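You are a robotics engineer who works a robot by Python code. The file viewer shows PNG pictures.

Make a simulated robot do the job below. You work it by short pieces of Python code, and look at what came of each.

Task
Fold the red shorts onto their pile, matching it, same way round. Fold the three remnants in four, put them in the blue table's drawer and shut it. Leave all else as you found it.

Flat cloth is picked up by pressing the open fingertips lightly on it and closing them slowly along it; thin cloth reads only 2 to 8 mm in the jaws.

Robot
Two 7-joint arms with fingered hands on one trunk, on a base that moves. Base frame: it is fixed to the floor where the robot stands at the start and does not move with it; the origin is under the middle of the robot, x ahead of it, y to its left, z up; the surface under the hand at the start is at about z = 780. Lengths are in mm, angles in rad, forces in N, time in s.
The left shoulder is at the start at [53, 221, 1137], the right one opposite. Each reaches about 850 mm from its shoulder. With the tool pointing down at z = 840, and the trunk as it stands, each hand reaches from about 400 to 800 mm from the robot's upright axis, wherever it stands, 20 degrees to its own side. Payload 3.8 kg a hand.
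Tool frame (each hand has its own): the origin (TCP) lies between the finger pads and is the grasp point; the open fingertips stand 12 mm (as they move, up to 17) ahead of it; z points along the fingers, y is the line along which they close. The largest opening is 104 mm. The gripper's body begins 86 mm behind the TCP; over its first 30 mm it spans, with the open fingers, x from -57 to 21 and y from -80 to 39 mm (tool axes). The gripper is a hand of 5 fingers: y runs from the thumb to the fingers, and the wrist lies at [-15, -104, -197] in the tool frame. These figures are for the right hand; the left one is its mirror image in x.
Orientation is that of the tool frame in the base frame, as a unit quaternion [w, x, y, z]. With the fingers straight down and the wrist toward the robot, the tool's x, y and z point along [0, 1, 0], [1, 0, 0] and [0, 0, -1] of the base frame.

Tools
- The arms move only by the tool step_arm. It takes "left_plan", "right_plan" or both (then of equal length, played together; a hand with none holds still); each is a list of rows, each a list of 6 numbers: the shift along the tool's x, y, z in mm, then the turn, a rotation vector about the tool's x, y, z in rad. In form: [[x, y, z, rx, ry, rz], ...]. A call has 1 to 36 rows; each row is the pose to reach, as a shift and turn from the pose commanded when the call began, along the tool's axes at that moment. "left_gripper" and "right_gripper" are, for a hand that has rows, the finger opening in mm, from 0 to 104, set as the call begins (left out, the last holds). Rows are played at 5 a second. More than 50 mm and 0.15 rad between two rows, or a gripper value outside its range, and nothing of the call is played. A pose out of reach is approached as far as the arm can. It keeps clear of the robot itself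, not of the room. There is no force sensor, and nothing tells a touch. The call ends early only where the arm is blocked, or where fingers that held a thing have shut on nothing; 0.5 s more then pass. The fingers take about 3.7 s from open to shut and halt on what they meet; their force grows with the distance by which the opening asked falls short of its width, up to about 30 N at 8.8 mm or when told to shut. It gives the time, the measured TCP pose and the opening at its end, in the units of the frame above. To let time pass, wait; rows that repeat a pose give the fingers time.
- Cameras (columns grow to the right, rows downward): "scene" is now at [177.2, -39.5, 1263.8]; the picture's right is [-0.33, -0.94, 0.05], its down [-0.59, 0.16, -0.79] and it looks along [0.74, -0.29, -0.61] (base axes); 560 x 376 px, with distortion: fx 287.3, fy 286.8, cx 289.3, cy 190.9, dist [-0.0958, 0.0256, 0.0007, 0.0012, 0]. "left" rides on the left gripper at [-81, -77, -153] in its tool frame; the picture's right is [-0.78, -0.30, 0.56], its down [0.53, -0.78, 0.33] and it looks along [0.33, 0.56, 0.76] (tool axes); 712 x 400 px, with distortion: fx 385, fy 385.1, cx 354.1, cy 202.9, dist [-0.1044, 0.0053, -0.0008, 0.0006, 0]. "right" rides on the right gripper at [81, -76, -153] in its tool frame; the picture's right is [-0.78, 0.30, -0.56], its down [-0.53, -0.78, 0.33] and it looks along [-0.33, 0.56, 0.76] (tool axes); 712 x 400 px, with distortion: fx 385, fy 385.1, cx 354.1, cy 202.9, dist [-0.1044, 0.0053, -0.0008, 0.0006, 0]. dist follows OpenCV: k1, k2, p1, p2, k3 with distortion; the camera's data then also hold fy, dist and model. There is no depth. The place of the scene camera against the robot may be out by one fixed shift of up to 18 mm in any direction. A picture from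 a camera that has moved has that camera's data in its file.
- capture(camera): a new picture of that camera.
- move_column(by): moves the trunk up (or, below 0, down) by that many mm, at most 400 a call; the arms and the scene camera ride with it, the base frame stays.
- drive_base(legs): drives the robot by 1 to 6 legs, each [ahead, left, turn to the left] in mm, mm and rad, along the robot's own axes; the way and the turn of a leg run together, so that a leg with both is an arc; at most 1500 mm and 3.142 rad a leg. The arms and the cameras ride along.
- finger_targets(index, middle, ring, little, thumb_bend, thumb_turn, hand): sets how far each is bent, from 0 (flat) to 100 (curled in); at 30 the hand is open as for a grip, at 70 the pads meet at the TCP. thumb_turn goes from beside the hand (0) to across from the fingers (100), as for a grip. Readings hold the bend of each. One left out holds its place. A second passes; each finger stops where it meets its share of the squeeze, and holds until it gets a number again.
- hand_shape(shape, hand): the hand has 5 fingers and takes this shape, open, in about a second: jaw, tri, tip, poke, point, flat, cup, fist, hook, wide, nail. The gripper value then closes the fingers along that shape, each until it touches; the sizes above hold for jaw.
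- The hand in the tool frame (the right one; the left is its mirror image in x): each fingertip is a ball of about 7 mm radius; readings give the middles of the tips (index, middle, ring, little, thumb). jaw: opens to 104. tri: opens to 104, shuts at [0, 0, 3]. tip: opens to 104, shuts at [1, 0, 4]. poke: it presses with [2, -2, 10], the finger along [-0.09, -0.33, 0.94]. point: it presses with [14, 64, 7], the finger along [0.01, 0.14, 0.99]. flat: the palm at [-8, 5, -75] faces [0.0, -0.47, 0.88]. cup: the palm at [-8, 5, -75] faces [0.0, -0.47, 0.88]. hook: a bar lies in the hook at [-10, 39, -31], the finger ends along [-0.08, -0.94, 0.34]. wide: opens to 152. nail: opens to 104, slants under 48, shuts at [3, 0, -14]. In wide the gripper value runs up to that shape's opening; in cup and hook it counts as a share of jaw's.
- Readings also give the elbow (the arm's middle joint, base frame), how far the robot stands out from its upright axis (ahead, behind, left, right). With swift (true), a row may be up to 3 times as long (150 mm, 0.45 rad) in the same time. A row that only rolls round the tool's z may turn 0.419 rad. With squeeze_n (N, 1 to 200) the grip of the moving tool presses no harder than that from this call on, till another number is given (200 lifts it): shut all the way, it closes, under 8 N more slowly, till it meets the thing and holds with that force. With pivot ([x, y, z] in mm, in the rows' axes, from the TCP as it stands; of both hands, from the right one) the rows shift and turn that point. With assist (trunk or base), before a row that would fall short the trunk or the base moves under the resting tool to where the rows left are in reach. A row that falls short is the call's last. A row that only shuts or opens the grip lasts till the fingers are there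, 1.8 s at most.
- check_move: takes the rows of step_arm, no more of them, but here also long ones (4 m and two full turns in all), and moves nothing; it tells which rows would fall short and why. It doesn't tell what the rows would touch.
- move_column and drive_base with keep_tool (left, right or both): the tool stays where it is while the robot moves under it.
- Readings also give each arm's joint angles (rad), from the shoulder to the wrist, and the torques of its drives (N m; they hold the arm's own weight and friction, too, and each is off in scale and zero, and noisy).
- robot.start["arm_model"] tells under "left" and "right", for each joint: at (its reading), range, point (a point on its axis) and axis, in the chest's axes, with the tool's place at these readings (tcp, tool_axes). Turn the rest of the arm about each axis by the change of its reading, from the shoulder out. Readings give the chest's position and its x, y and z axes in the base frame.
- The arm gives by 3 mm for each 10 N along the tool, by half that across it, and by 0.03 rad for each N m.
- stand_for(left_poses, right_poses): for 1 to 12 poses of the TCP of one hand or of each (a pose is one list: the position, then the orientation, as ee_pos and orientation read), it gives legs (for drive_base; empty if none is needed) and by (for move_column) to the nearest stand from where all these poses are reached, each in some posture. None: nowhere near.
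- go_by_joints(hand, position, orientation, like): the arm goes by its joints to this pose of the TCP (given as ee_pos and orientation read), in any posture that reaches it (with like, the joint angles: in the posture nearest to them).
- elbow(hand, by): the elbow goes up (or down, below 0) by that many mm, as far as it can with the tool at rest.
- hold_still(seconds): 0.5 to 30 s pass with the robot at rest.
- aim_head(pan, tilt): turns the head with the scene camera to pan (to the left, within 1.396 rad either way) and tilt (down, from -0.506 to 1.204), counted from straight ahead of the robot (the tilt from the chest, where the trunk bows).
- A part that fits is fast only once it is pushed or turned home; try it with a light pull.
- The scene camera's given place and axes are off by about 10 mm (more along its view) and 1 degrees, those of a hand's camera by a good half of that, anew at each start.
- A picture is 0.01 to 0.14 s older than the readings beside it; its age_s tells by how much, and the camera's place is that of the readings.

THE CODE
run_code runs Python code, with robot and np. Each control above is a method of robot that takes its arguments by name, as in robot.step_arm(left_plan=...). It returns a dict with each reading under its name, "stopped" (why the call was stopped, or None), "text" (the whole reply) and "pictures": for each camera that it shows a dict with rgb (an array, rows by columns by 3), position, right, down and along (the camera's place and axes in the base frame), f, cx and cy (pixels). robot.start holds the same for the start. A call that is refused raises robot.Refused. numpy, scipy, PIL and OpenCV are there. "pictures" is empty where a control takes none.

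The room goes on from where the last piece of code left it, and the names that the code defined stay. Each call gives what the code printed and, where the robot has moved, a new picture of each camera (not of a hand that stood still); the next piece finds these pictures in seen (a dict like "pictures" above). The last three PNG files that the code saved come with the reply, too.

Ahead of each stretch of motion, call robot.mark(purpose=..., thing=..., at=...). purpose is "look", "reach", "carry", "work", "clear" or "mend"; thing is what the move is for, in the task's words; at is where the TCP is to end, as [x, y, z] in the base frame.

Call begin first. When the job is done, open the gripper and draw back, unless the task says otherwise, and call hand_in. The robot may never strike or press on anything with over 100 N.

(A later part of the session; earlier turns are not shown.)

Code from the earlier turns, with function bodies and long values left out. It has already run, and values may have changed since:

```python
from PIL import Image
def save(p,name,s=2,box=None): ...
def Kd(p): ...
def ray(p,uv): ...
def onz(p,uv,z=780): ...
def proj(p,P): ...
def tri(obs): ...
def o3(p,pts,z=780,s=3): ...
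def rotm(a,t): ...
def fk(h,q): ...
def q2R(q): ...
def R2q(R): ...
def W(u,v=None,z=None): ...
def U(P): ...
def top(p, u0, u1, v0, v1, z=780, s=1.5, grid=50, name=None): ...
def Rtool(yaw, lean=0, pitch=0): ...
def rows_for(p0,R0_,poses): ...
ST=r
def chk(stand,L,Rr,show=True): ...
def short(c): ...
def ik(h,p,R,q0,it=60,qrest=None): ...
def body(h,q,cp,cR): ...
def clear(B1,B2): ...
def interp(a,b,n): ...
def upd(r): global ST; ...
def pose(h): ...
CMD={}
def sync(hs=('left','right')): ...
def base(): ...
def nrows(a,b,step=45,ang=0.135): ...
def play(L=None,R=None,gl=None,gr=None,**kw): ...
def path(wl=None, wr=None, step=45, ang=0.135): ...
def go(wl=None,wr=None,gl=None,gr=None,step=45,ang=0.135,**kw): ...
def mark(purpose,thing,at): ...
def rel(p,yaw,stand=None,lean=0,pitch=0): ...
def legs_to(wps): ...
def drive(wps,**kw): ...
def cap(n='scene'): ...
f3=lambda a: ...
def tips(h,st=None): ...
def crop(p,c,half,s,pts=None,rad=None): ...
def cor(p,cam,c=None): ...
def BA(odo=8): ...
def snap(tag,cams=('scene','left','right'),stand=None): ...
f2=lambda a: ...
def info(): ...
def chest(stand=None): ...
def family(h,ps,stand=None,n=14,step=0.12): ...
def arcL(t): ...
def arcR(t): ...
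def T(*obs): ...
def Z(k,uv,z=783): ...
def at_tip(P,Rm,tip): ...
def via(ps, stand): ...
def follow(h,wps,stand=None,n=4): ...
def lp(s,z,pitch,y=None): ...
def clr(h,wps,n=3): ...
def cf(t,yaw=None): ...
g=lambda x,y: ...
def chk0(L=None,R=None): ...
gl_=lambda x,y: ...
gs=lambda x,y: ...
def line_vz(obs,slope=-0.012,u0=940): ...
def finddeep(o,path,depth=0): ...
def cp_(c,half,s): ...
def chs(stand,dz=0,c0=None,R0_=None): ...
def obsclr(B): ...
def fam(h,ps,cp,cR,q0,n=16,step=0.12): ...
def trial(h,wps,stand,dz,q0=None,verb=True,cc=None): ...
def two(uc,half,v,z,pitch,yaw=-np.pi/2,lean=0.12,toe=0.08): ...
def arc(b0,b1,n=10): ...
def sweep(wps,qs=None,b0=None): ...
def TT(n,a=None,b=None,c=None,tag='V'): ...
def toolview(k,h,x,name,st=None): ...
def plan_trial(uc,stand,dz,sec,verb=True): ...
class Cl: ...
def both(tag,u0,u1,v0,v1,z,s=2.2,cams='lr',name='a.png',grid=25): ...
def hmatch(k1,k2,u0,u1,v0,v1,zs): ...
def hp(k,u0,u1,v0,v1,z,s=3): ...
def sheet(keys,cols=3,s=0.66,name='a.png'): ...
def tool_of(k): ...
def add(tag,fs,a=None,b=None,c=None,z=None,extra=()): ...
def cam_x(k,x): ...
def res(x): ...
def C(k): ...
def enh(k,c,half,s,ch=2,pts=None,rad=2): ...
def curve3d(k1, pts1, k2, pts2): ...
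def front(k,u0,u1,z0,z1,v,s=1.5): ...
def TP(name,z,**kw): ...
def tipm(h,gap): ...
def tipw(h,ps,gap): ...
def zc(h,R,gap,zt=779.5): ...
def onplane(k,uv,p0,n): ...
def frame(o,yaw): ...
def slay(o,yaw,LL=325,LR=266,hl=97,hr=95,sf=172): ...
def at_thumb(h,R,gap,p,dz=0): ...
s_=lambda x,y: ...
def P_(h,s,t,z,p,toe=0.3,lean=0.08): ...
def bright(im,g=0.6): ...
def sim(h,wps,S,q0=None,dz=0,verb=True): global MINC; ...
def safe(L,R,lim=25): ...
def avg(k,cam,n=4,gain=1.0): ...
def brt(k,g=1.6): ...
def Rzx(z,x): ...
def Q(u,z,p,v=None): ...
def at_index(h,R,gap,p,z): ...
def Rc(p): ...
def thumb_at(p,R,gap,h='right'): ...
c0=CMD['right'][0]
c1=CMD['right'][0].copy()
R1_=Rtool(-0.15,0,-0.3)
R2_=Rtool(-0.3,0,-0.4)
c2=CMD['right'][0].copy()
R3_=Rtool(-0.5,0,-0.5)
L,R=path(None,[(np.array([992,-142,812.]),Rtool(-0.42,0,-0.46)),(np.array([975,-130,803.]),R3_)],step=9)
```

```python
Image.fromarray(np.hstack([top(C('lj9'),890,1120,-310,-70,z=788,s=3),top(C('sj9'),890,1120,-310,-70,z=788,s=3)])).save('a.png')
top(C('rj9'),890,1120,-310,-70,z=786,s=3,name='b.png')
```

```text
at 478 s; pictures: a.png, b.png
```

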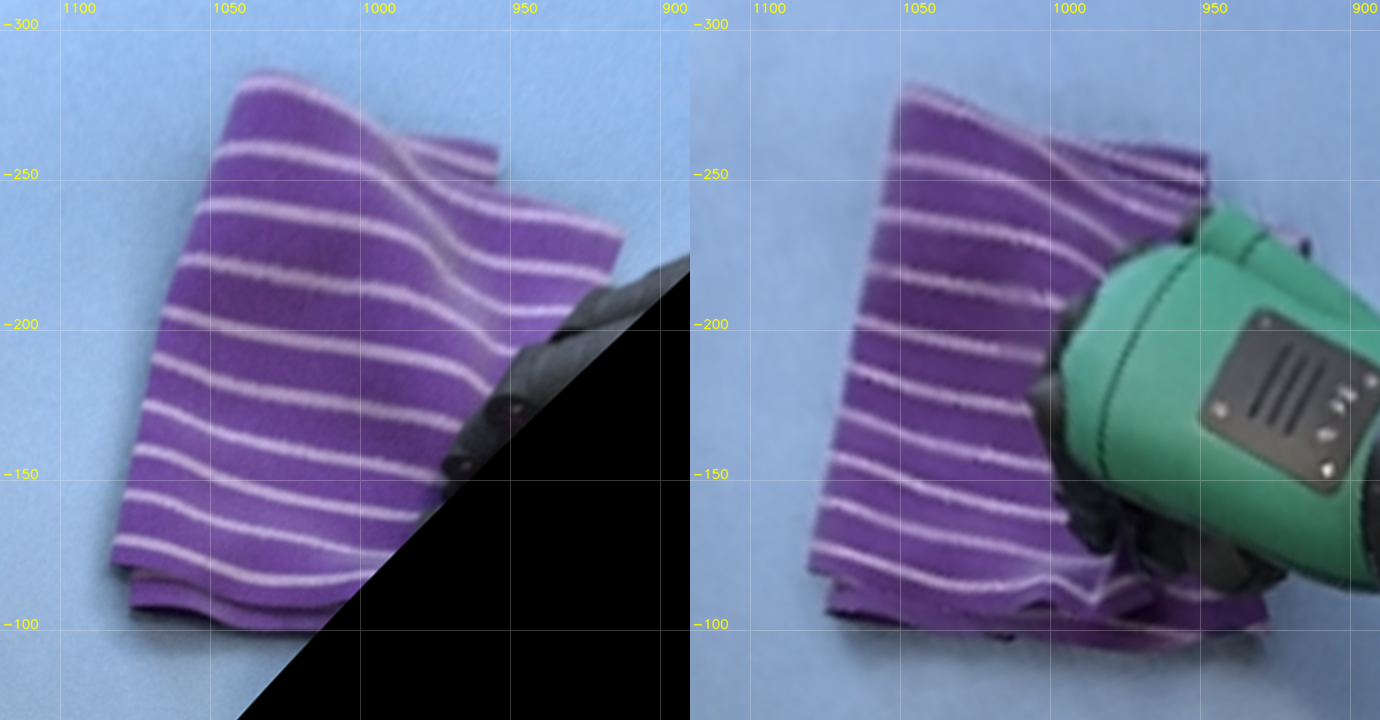

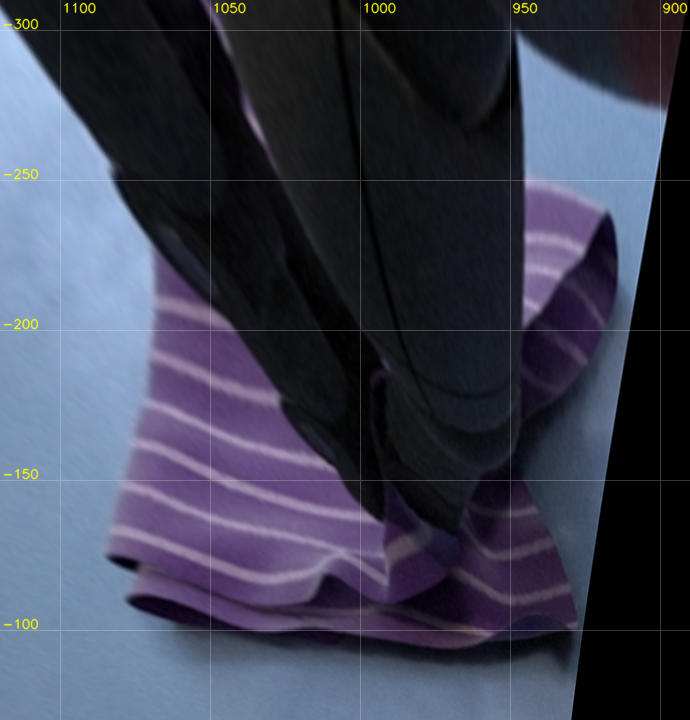

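```python
c3=CMD['right'][0].copy()
R=[(c3+[2,-4,0],R3_),(c3+[2,-5,1],R3_),(c3+[-3,-2,2],Rtool(-0.48,0,-0.44)),(c3+[-14,3,4],Rtool(-0.45,0,-0.38)),(c3+[-28,6,10],Rtool(-0.4,0,-0.3)),(c3+[-40,0,30],Rtool(-0.35,0,-0.25)),(np.array([925,-160,855.]),Rtool(-0.3,0,-0.22)),(np.array([915,-185,860.]),Rtool(-0.25,0,-0.2))]
sim('right',R[3:],None);safe(None,R)
r=play(None,R,gr=30)
snap('k0')
Image.fromarray(np.hstack([top(C('lk0'),890,1120,-310,-70,z=788,s=3),top(C('rk0'),890,1120,-310,-70,z=788,s=3)])).save('a.png')
Image.fromarray(enh('rk0',(290,250),(150,120),4)).save('b.png')
```

```text
r [ 961. -127.  807.] e 0 elb [475. -68. 993.] wall 379 lever 454 axis 244 low 808 [ 1.01  0.81 -1.47  2.16  0.18 -0.68  0.92]
  r [ 947. -124.  813.] e 0 elb [ 469.  -78. 1016.] wall 390 lever 463 axis 246 low 812 [ 1.12  0.84 -1.52  2.18  0.38 -0.69  0.81]
  r [ 935. -130.  833.] e 0 elb [ 463.  -87. 1043.] wall 399 lever 469 axis 256 low 831 [ 1.25  0.88 -1.55  2.2   0.6  -0.69  0.68]
  r [ 925. -160.  855.] e 0 elb [ 458.  -94. 1073.] wall 406 lever 489 axis 289 low 853 [ 1.39  0.91 -1.58  2.14  0.9  -0.63  0.46]
  r [ 915. -185.  860.] e 0 elb [ 457.  -96. 1087.] wall 414 lever 510 axis 317 low 858 [ 1.47  0.93 -1.61  2.05  1.15 -0.59  0.23]
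right at [ 914.8 -184.9  860.8] err [-0.2  0.1  0.8] rot 0.010 gap 30.2 elbow [ 456.  -96. 1086.]
at 480 s; pictures: scene, right, a.png, b.png
```

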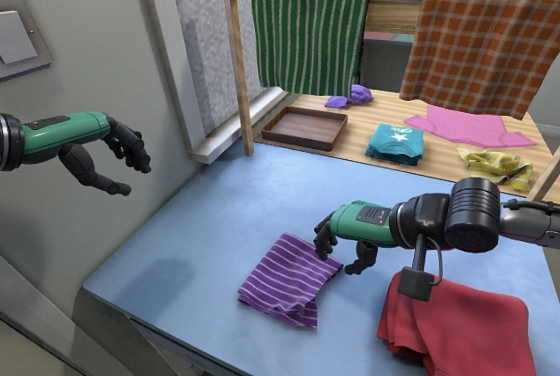

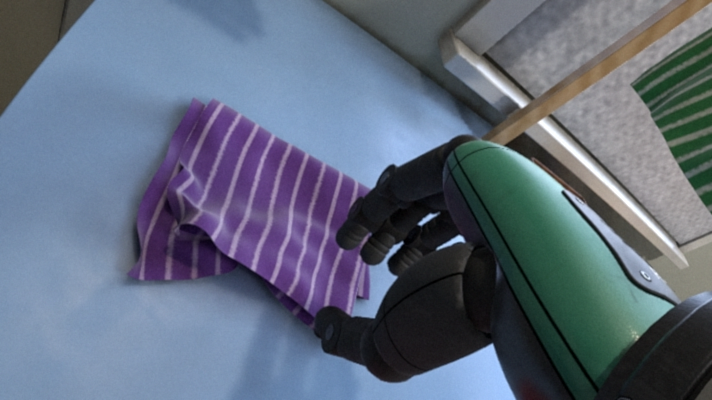

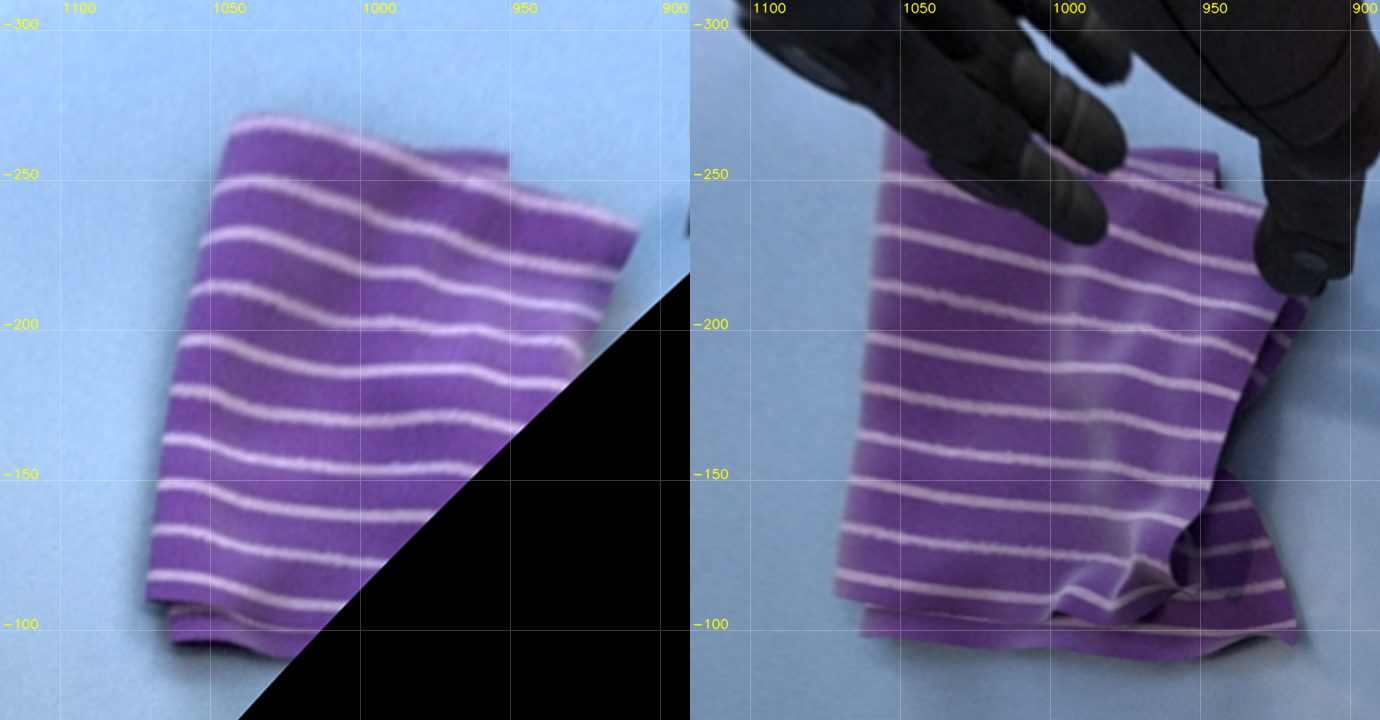

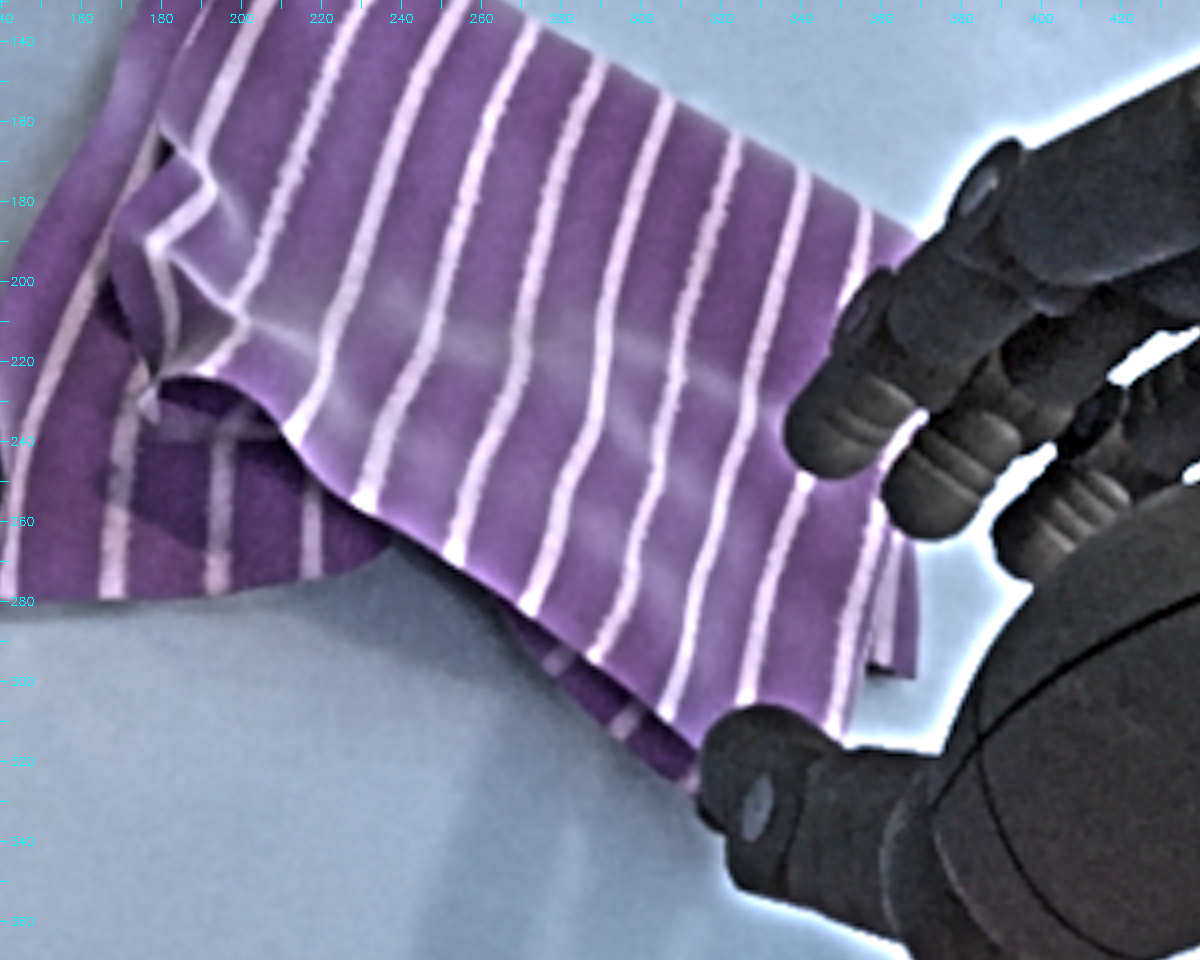

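```python
snap('k1')
save(C('sk1'),'s.png',2);save(C('lk1'),'l.png',2);save(C('rk1'),'r.png',2)
print(base(),pose('left'),pose('right'))
```

```text
[801.56 268.32  -1.28] (array([1200.75, -105.09, 1013.4 ]), array([[ 0.99, -0.09, -0.13],
       [-0.13, -0.94, -0.33],
       [-0.1 ,  0.34, -0.94]])) (array([ 914.79, -184.89,  860.8 ]), array([[ 0.25,  0.95,  0.19],
       [ 0.97, -0.25, -0.06],
       [-0.01,  0.2 , -0.98]]))
at 480 s; pictures: s.png, l.png, r.png
```

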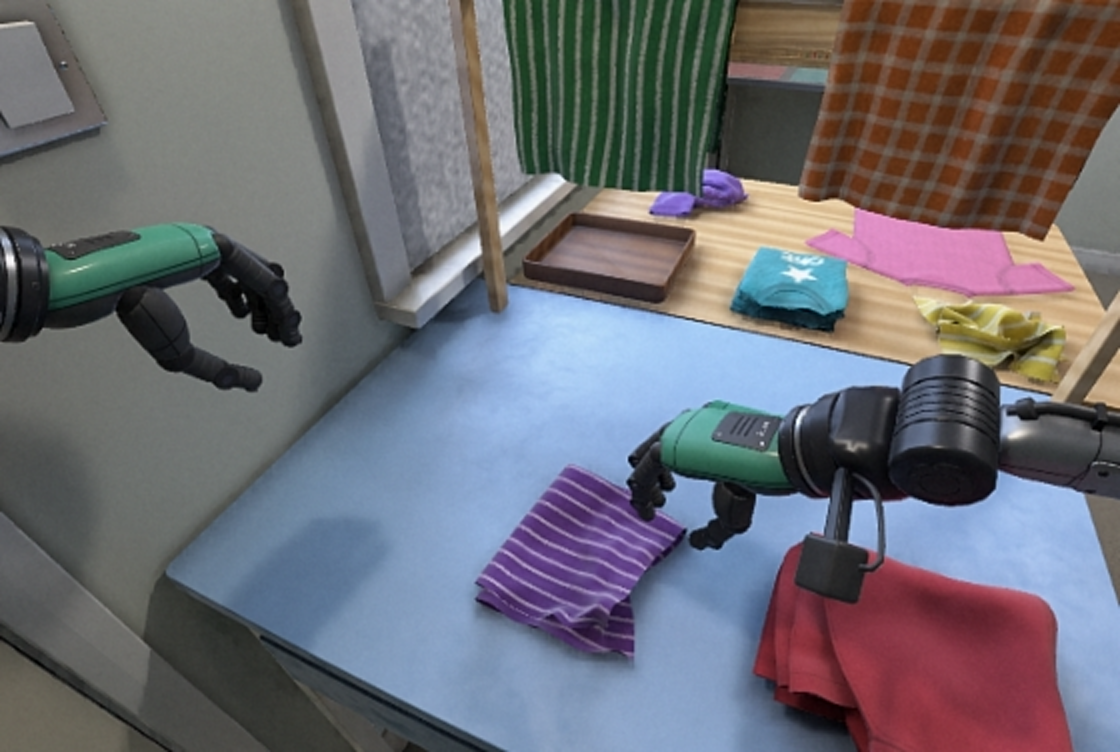

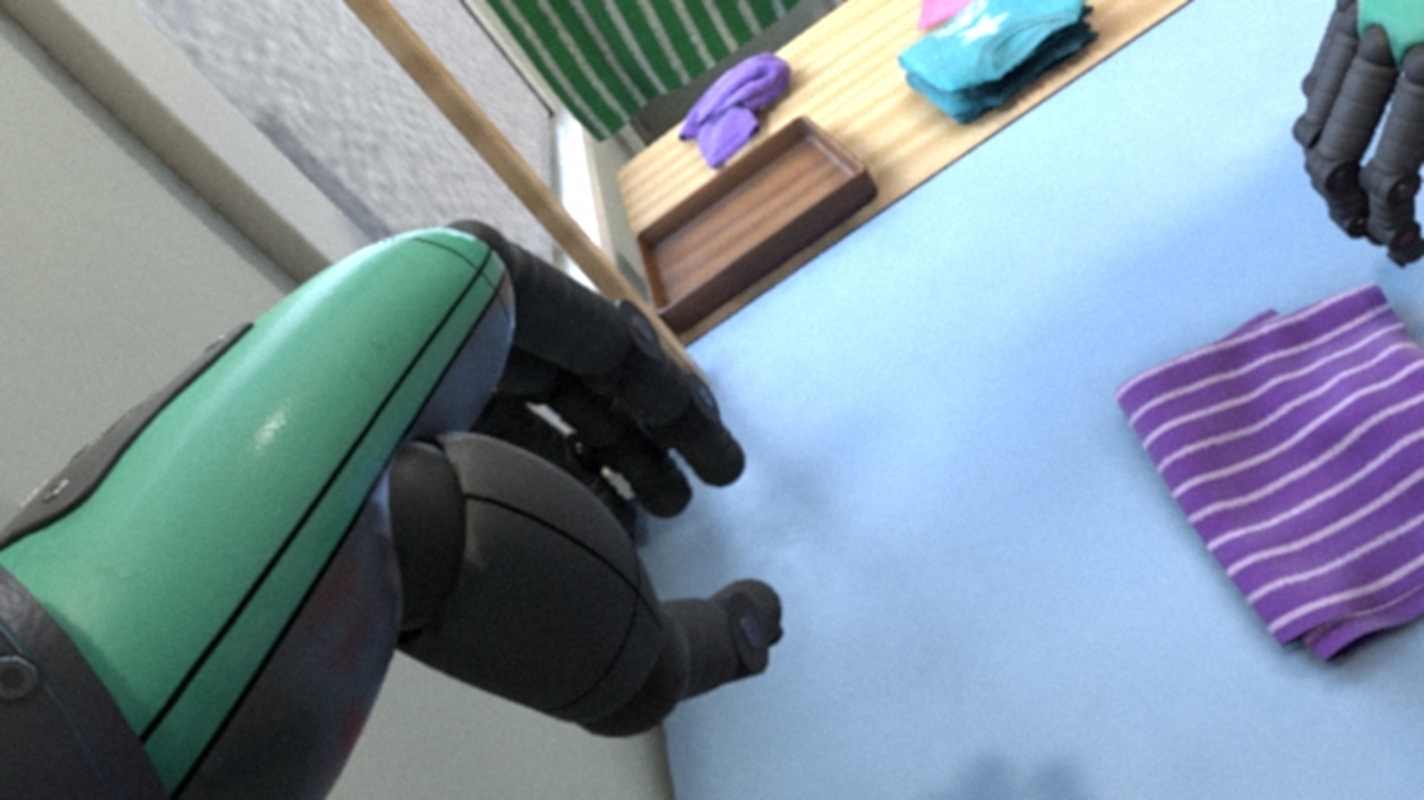

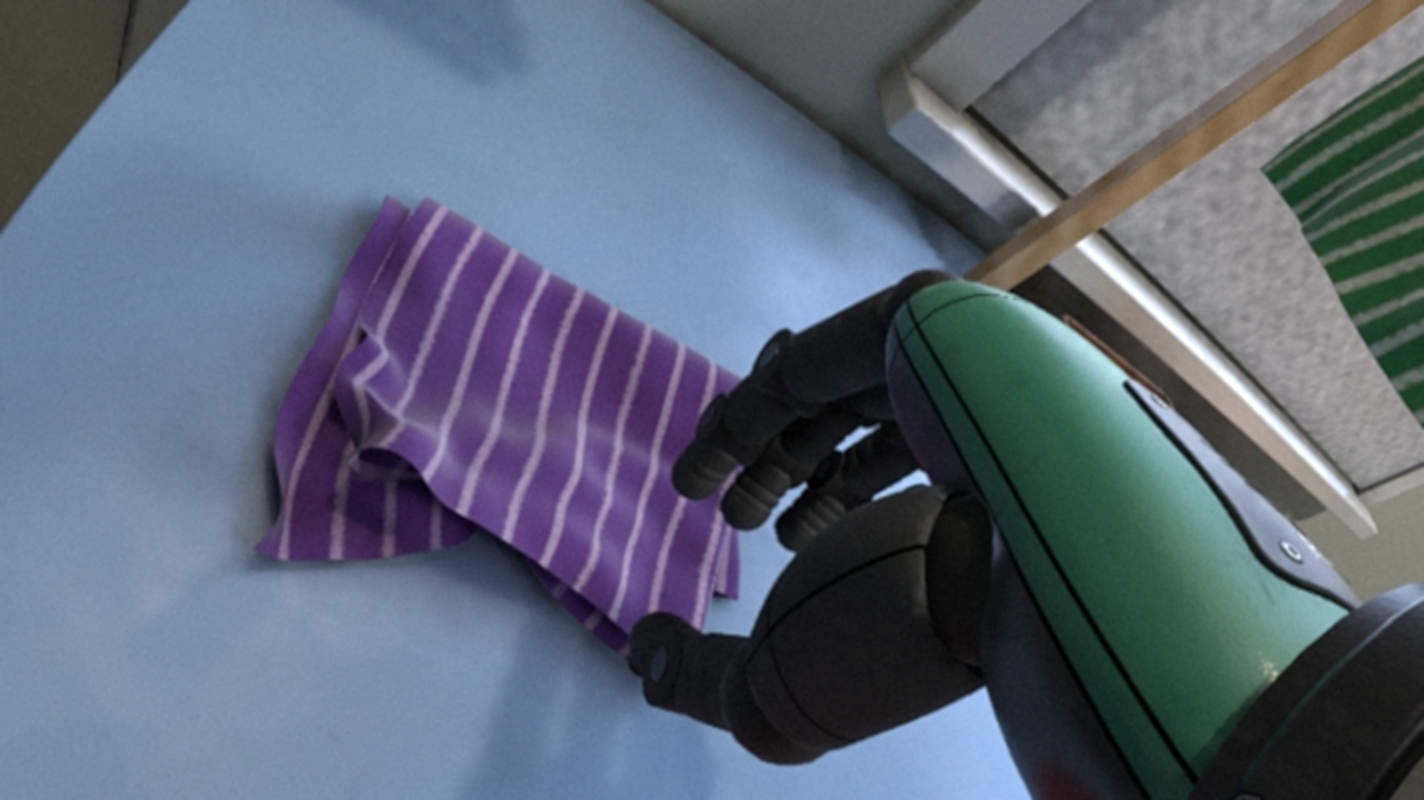

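```python
a=top(brt('rk1'),870,1110,-300,-60,z=784,s=3.5,grid=20)
b=top(brt('sk1',1.3),870,1110,-300,-60,z=784,s=3.5,grid=20)
Image.fromarray(np.hstack([a,b])).save('a.png')
Image.fromarray(enh('rk1',(250,215),(140,130),5)).save('b.png')
Image.fromarray(enh('sk1',(290,280),(65,60),10)).save('c.png')
```

```text
at 480 s; pictures: a.png, b.png, c.png
```

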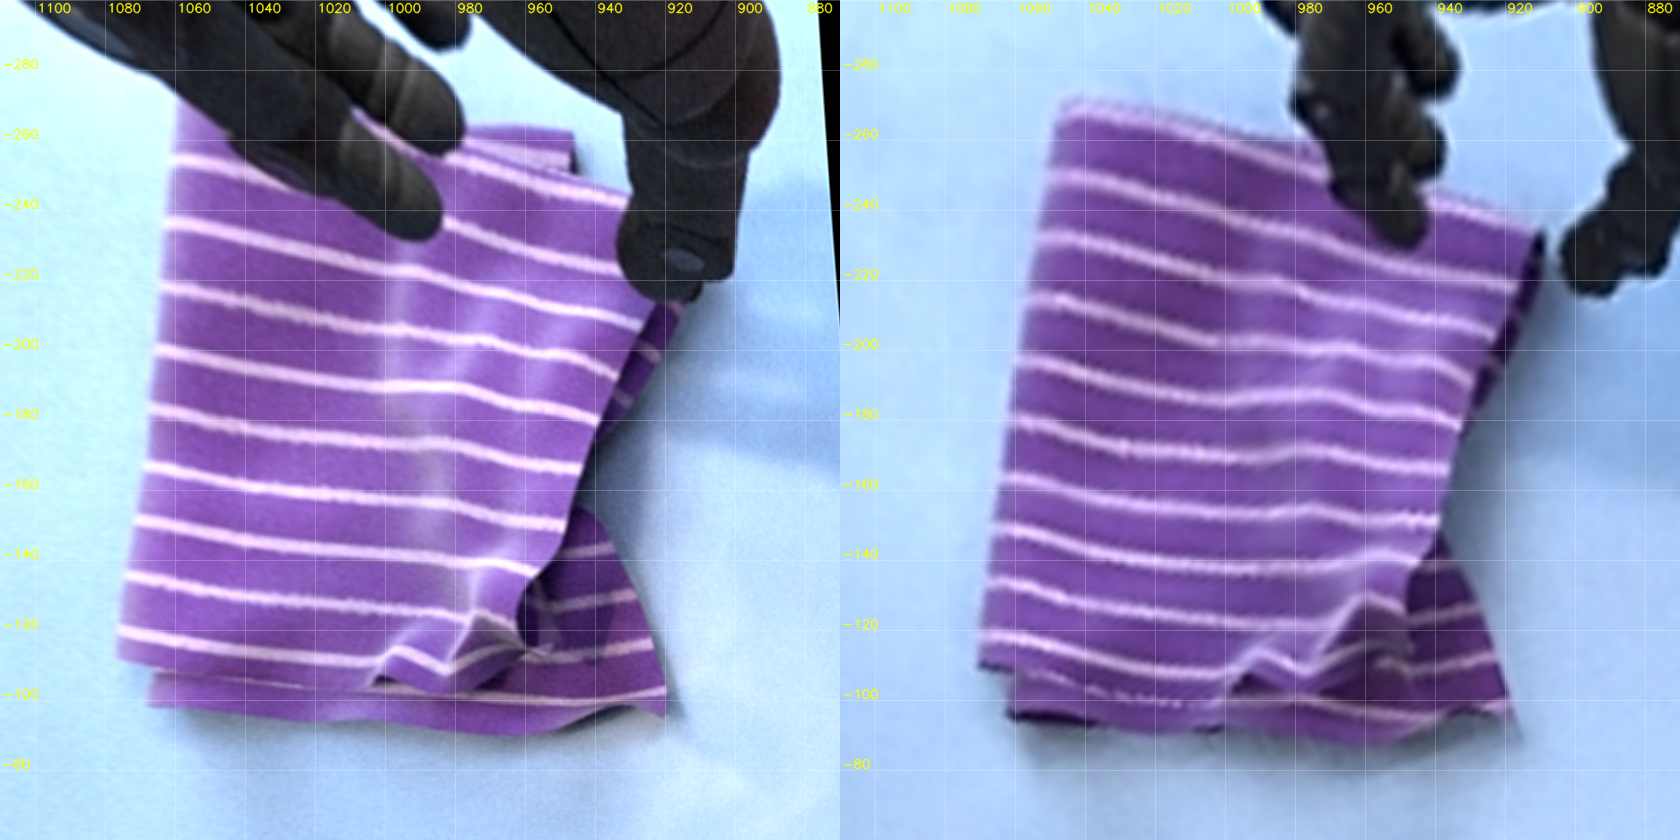

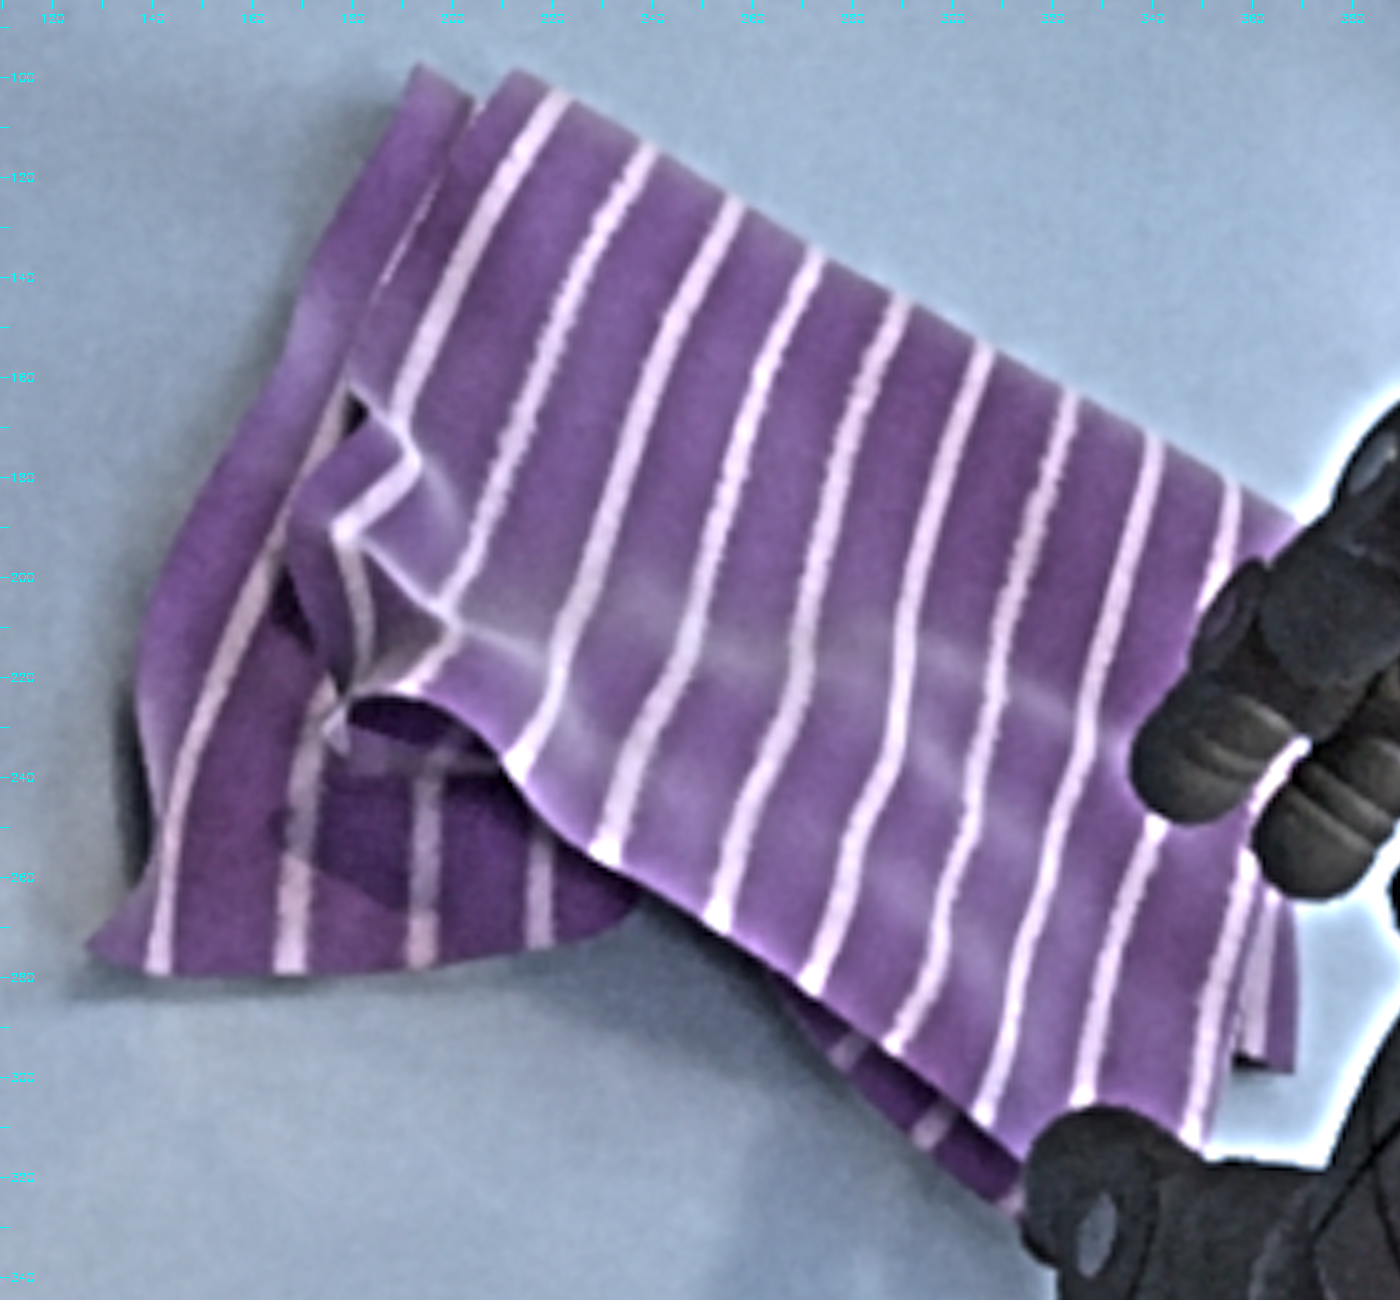

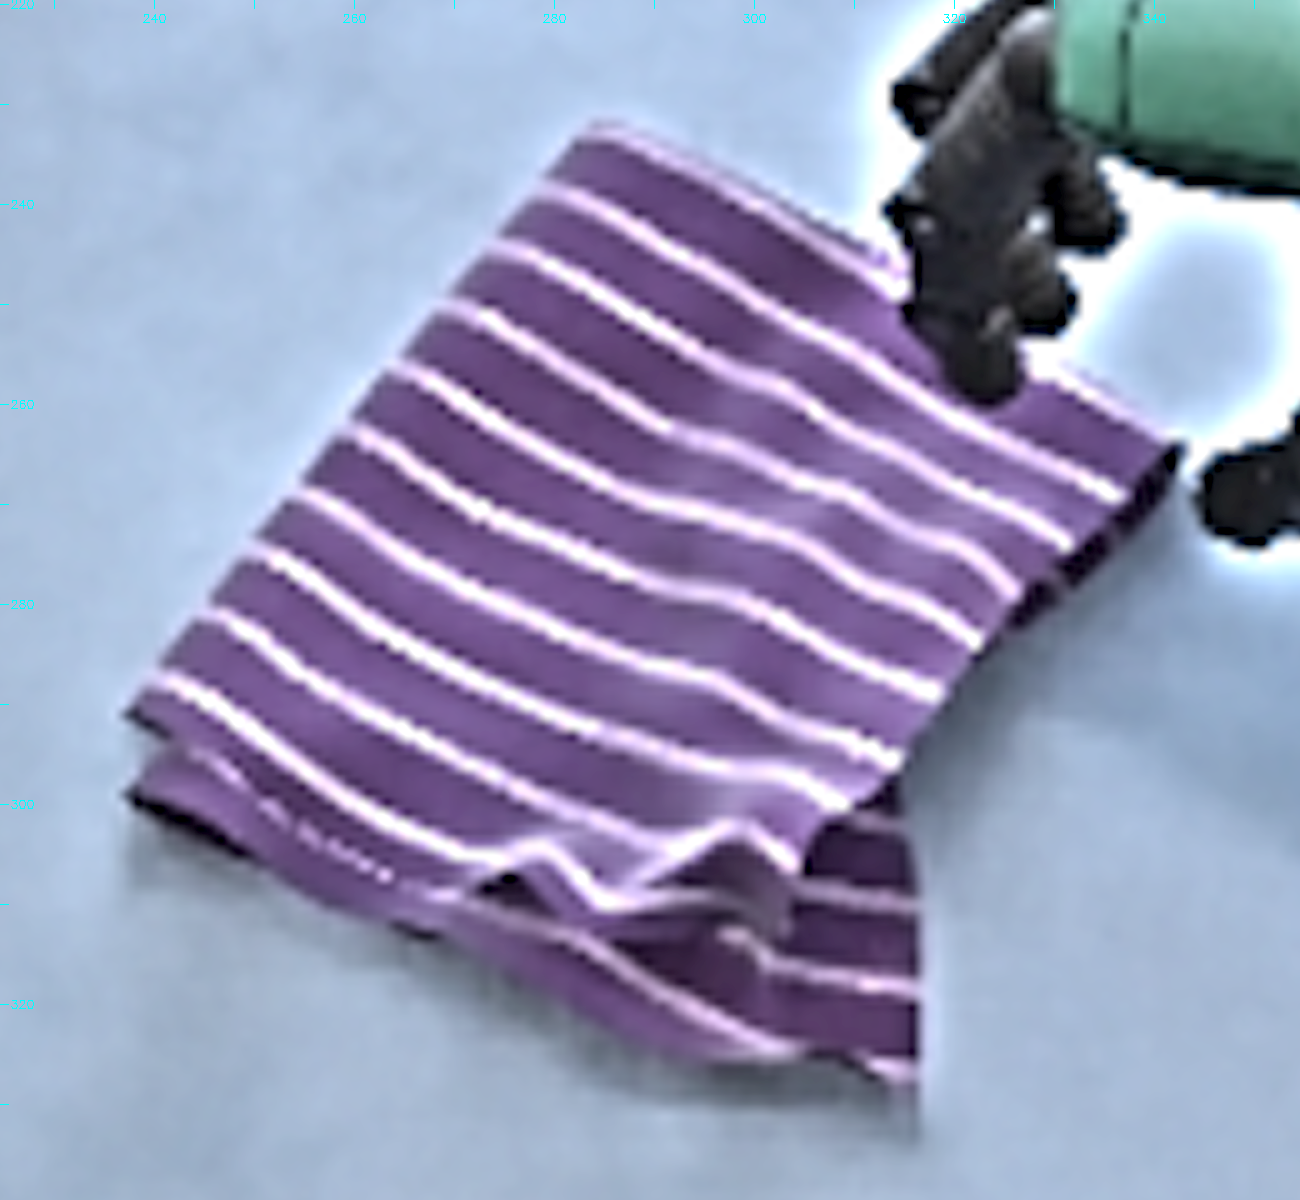

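```python
Rg=Rtool(-0.26,0,-0.28);g=44
p=at_thumb('right',Rg,g,(912,-163),dz=1.0)
print(p,np.round(tipw('right',(p,Rg),g),1))
L,R=path(None,[(p+[-6,2,22],Rg),(p,Rg)],step=[30,11])
print(len(R),chk0(None,R))
mark('reach','purple remnant',p)
play(None,R,gr=g)
info()
snap('k2')
Image.fromarray(enh('rk2',(290,260),(150,110),5)).save('b.png')
Image.fromarray(enh('sk2',(300,280),(65,60),10)).save('c.png')
```

```text
[ 938.65 -170.09  796.84] [[ 968.7 -172.4  800.7]
 [ 964.2 -188.5  801.2]
 [ 959.4 -204.3  804.9]
 [ 953.7 -217.6  817.7]
 [ 912.  -163.   786. ]]
5 OK
right at [ 938.  -170.1  798.2] err [-0.6 -0.   1.4] rot 0.008 gap 43.0 elbow [ 471.  -91. 1041.]
left tq [8.18, 4.04, 4.62, 3.73, 0.17, 0.91, 0.02] bend [61.0, 61.0, 61.0, 61.0, 60.0, 100.0] tipz [1010.2 1009.4 1010.9 1020.4  996.9]
right tq [11.04, 1.8, 6.76, 3.32, -0.31, 0.68, 0.07] bend [53.0, 53.0, 53.0, 53.0, 53.0, 100.0] tipz [795.4 795.6 798.1 810.8 780.1]
at 481 s; pictures: scene, right, b.png, c.png
```

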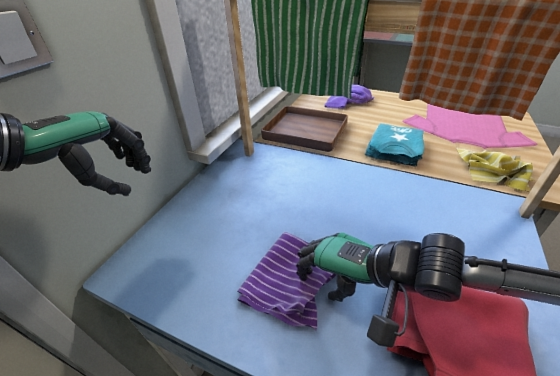

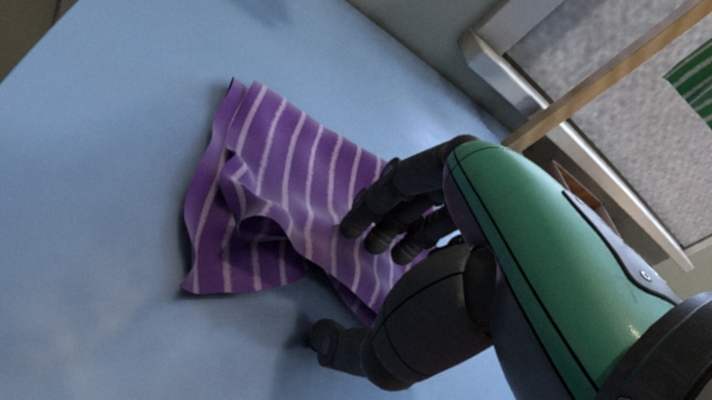

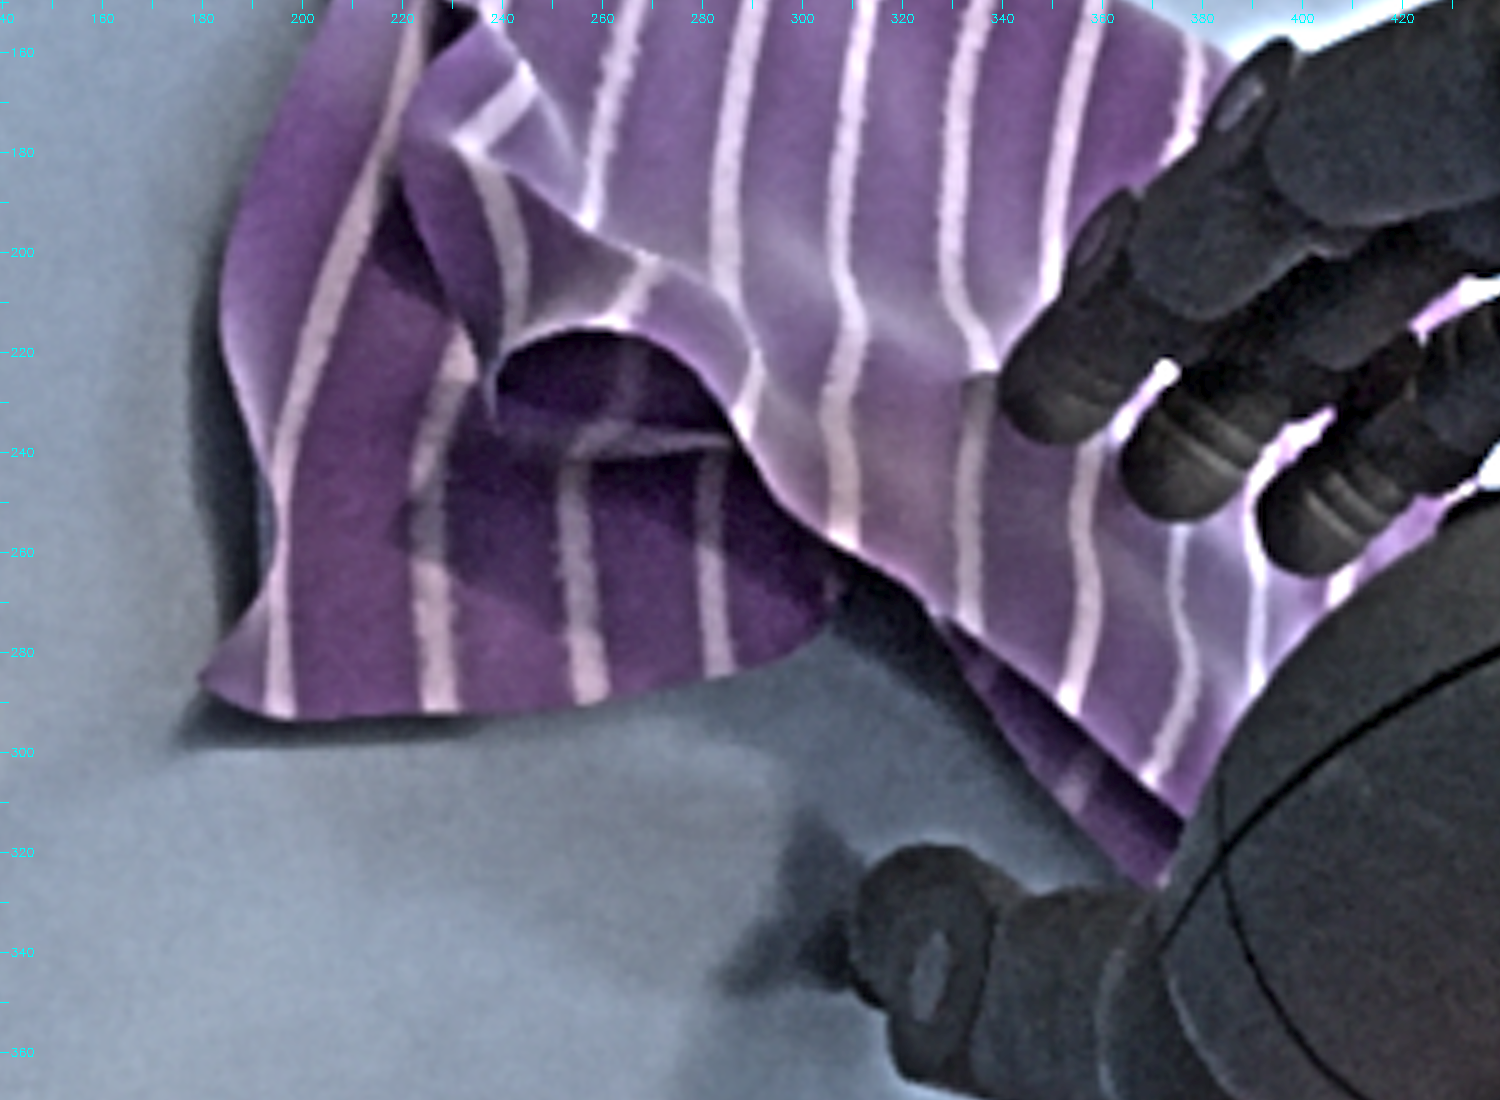

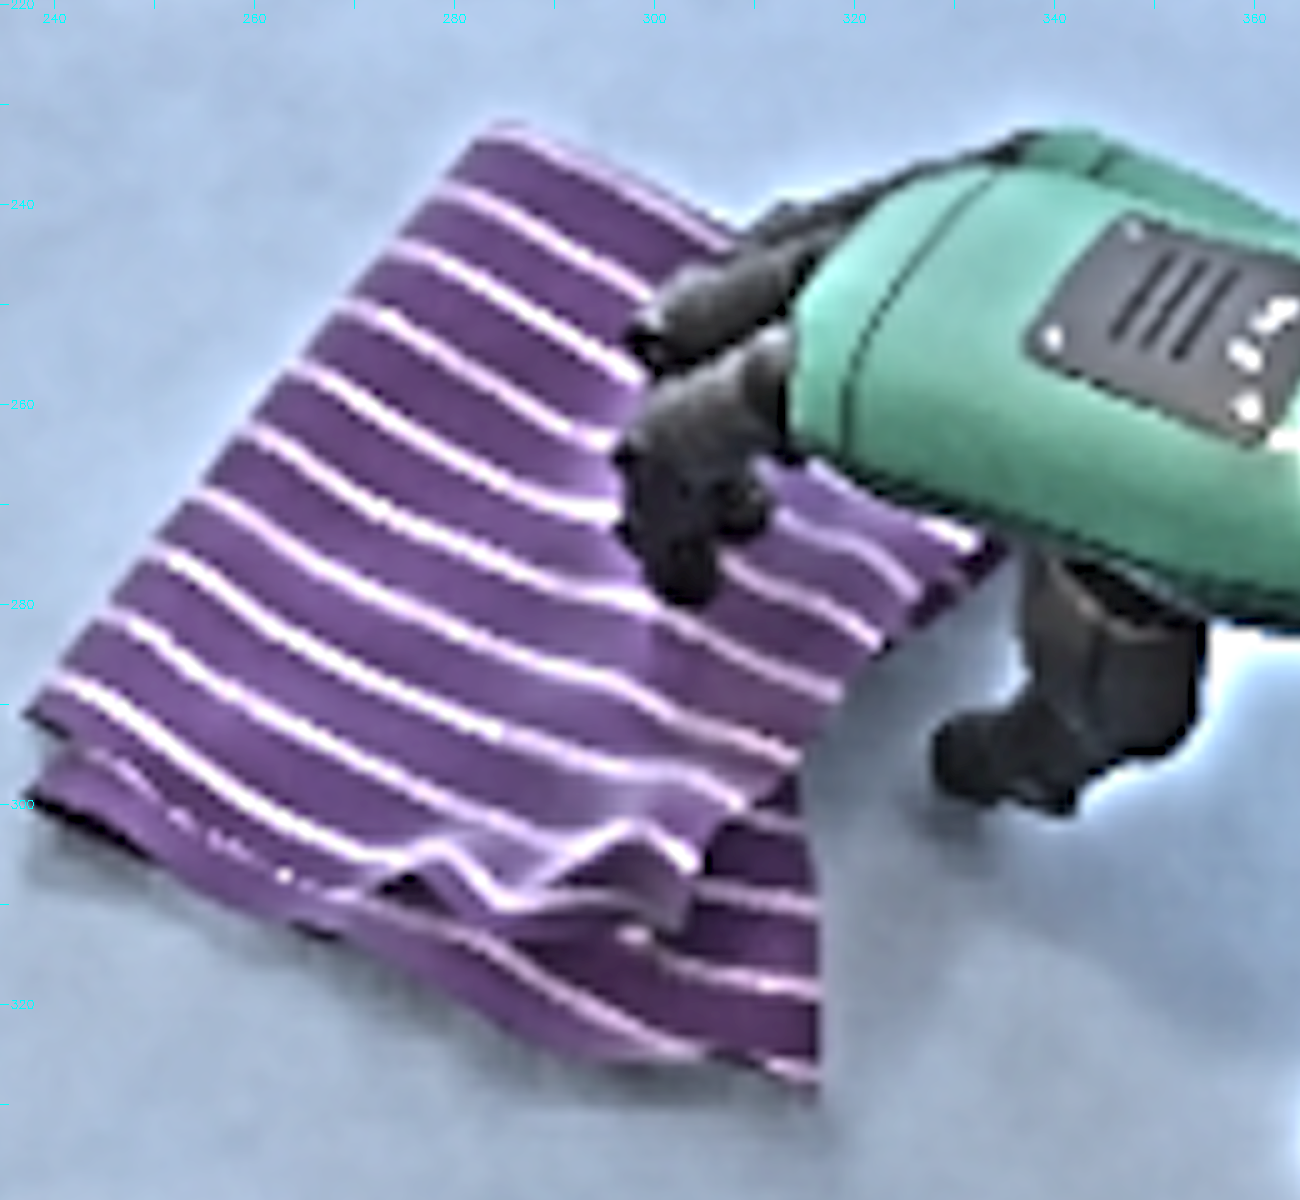

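```python
p0=CMD['right'][0].copy();d=np.array([np.cos(-0.26),np.sin(-0.26),0])
R=[(p0+d*2.7*i+[0,0,-0.8*i-0.5],Rg) for i in range(1,6)]
mark('reach','purple remnant',R[-1][0])
play(None,R,gr=16,squeeze_n=14)
info()
snap('k3')
Image.fromarray(enh('rk3',(290,260),(150,110),5)).save('b.png')
Image.fromarray(enh('sk3',(300,280),(65,60),10)).save('c.png')
```

```text
right at [ 950.9 -173.9  793.1] err [-0.8 -0.3  0.8] rot 0.008 gap 15.4 elbow [ 483.  -95. 1035.]
left tq [8.32, 4.36, 4.61, 3.63, 0.13, 0.86, 0.05] bend [61.0, 61.0, 61.0, 61.0, 60.0, 100.0] tipz [1010.1 1009.3 1010.8 1020.3  996.8]
right tq [12.44, 1.61, 7.14, 3.29, -0.29, 0.9, 0.03] bend [70.0, 68.0, 68.0, 68.0, 65.0, 100.0] tipz [786.4 787.2 789.5 801.8 786.8]
at 483 s; pictures: scene, right, b.png, c.png
```

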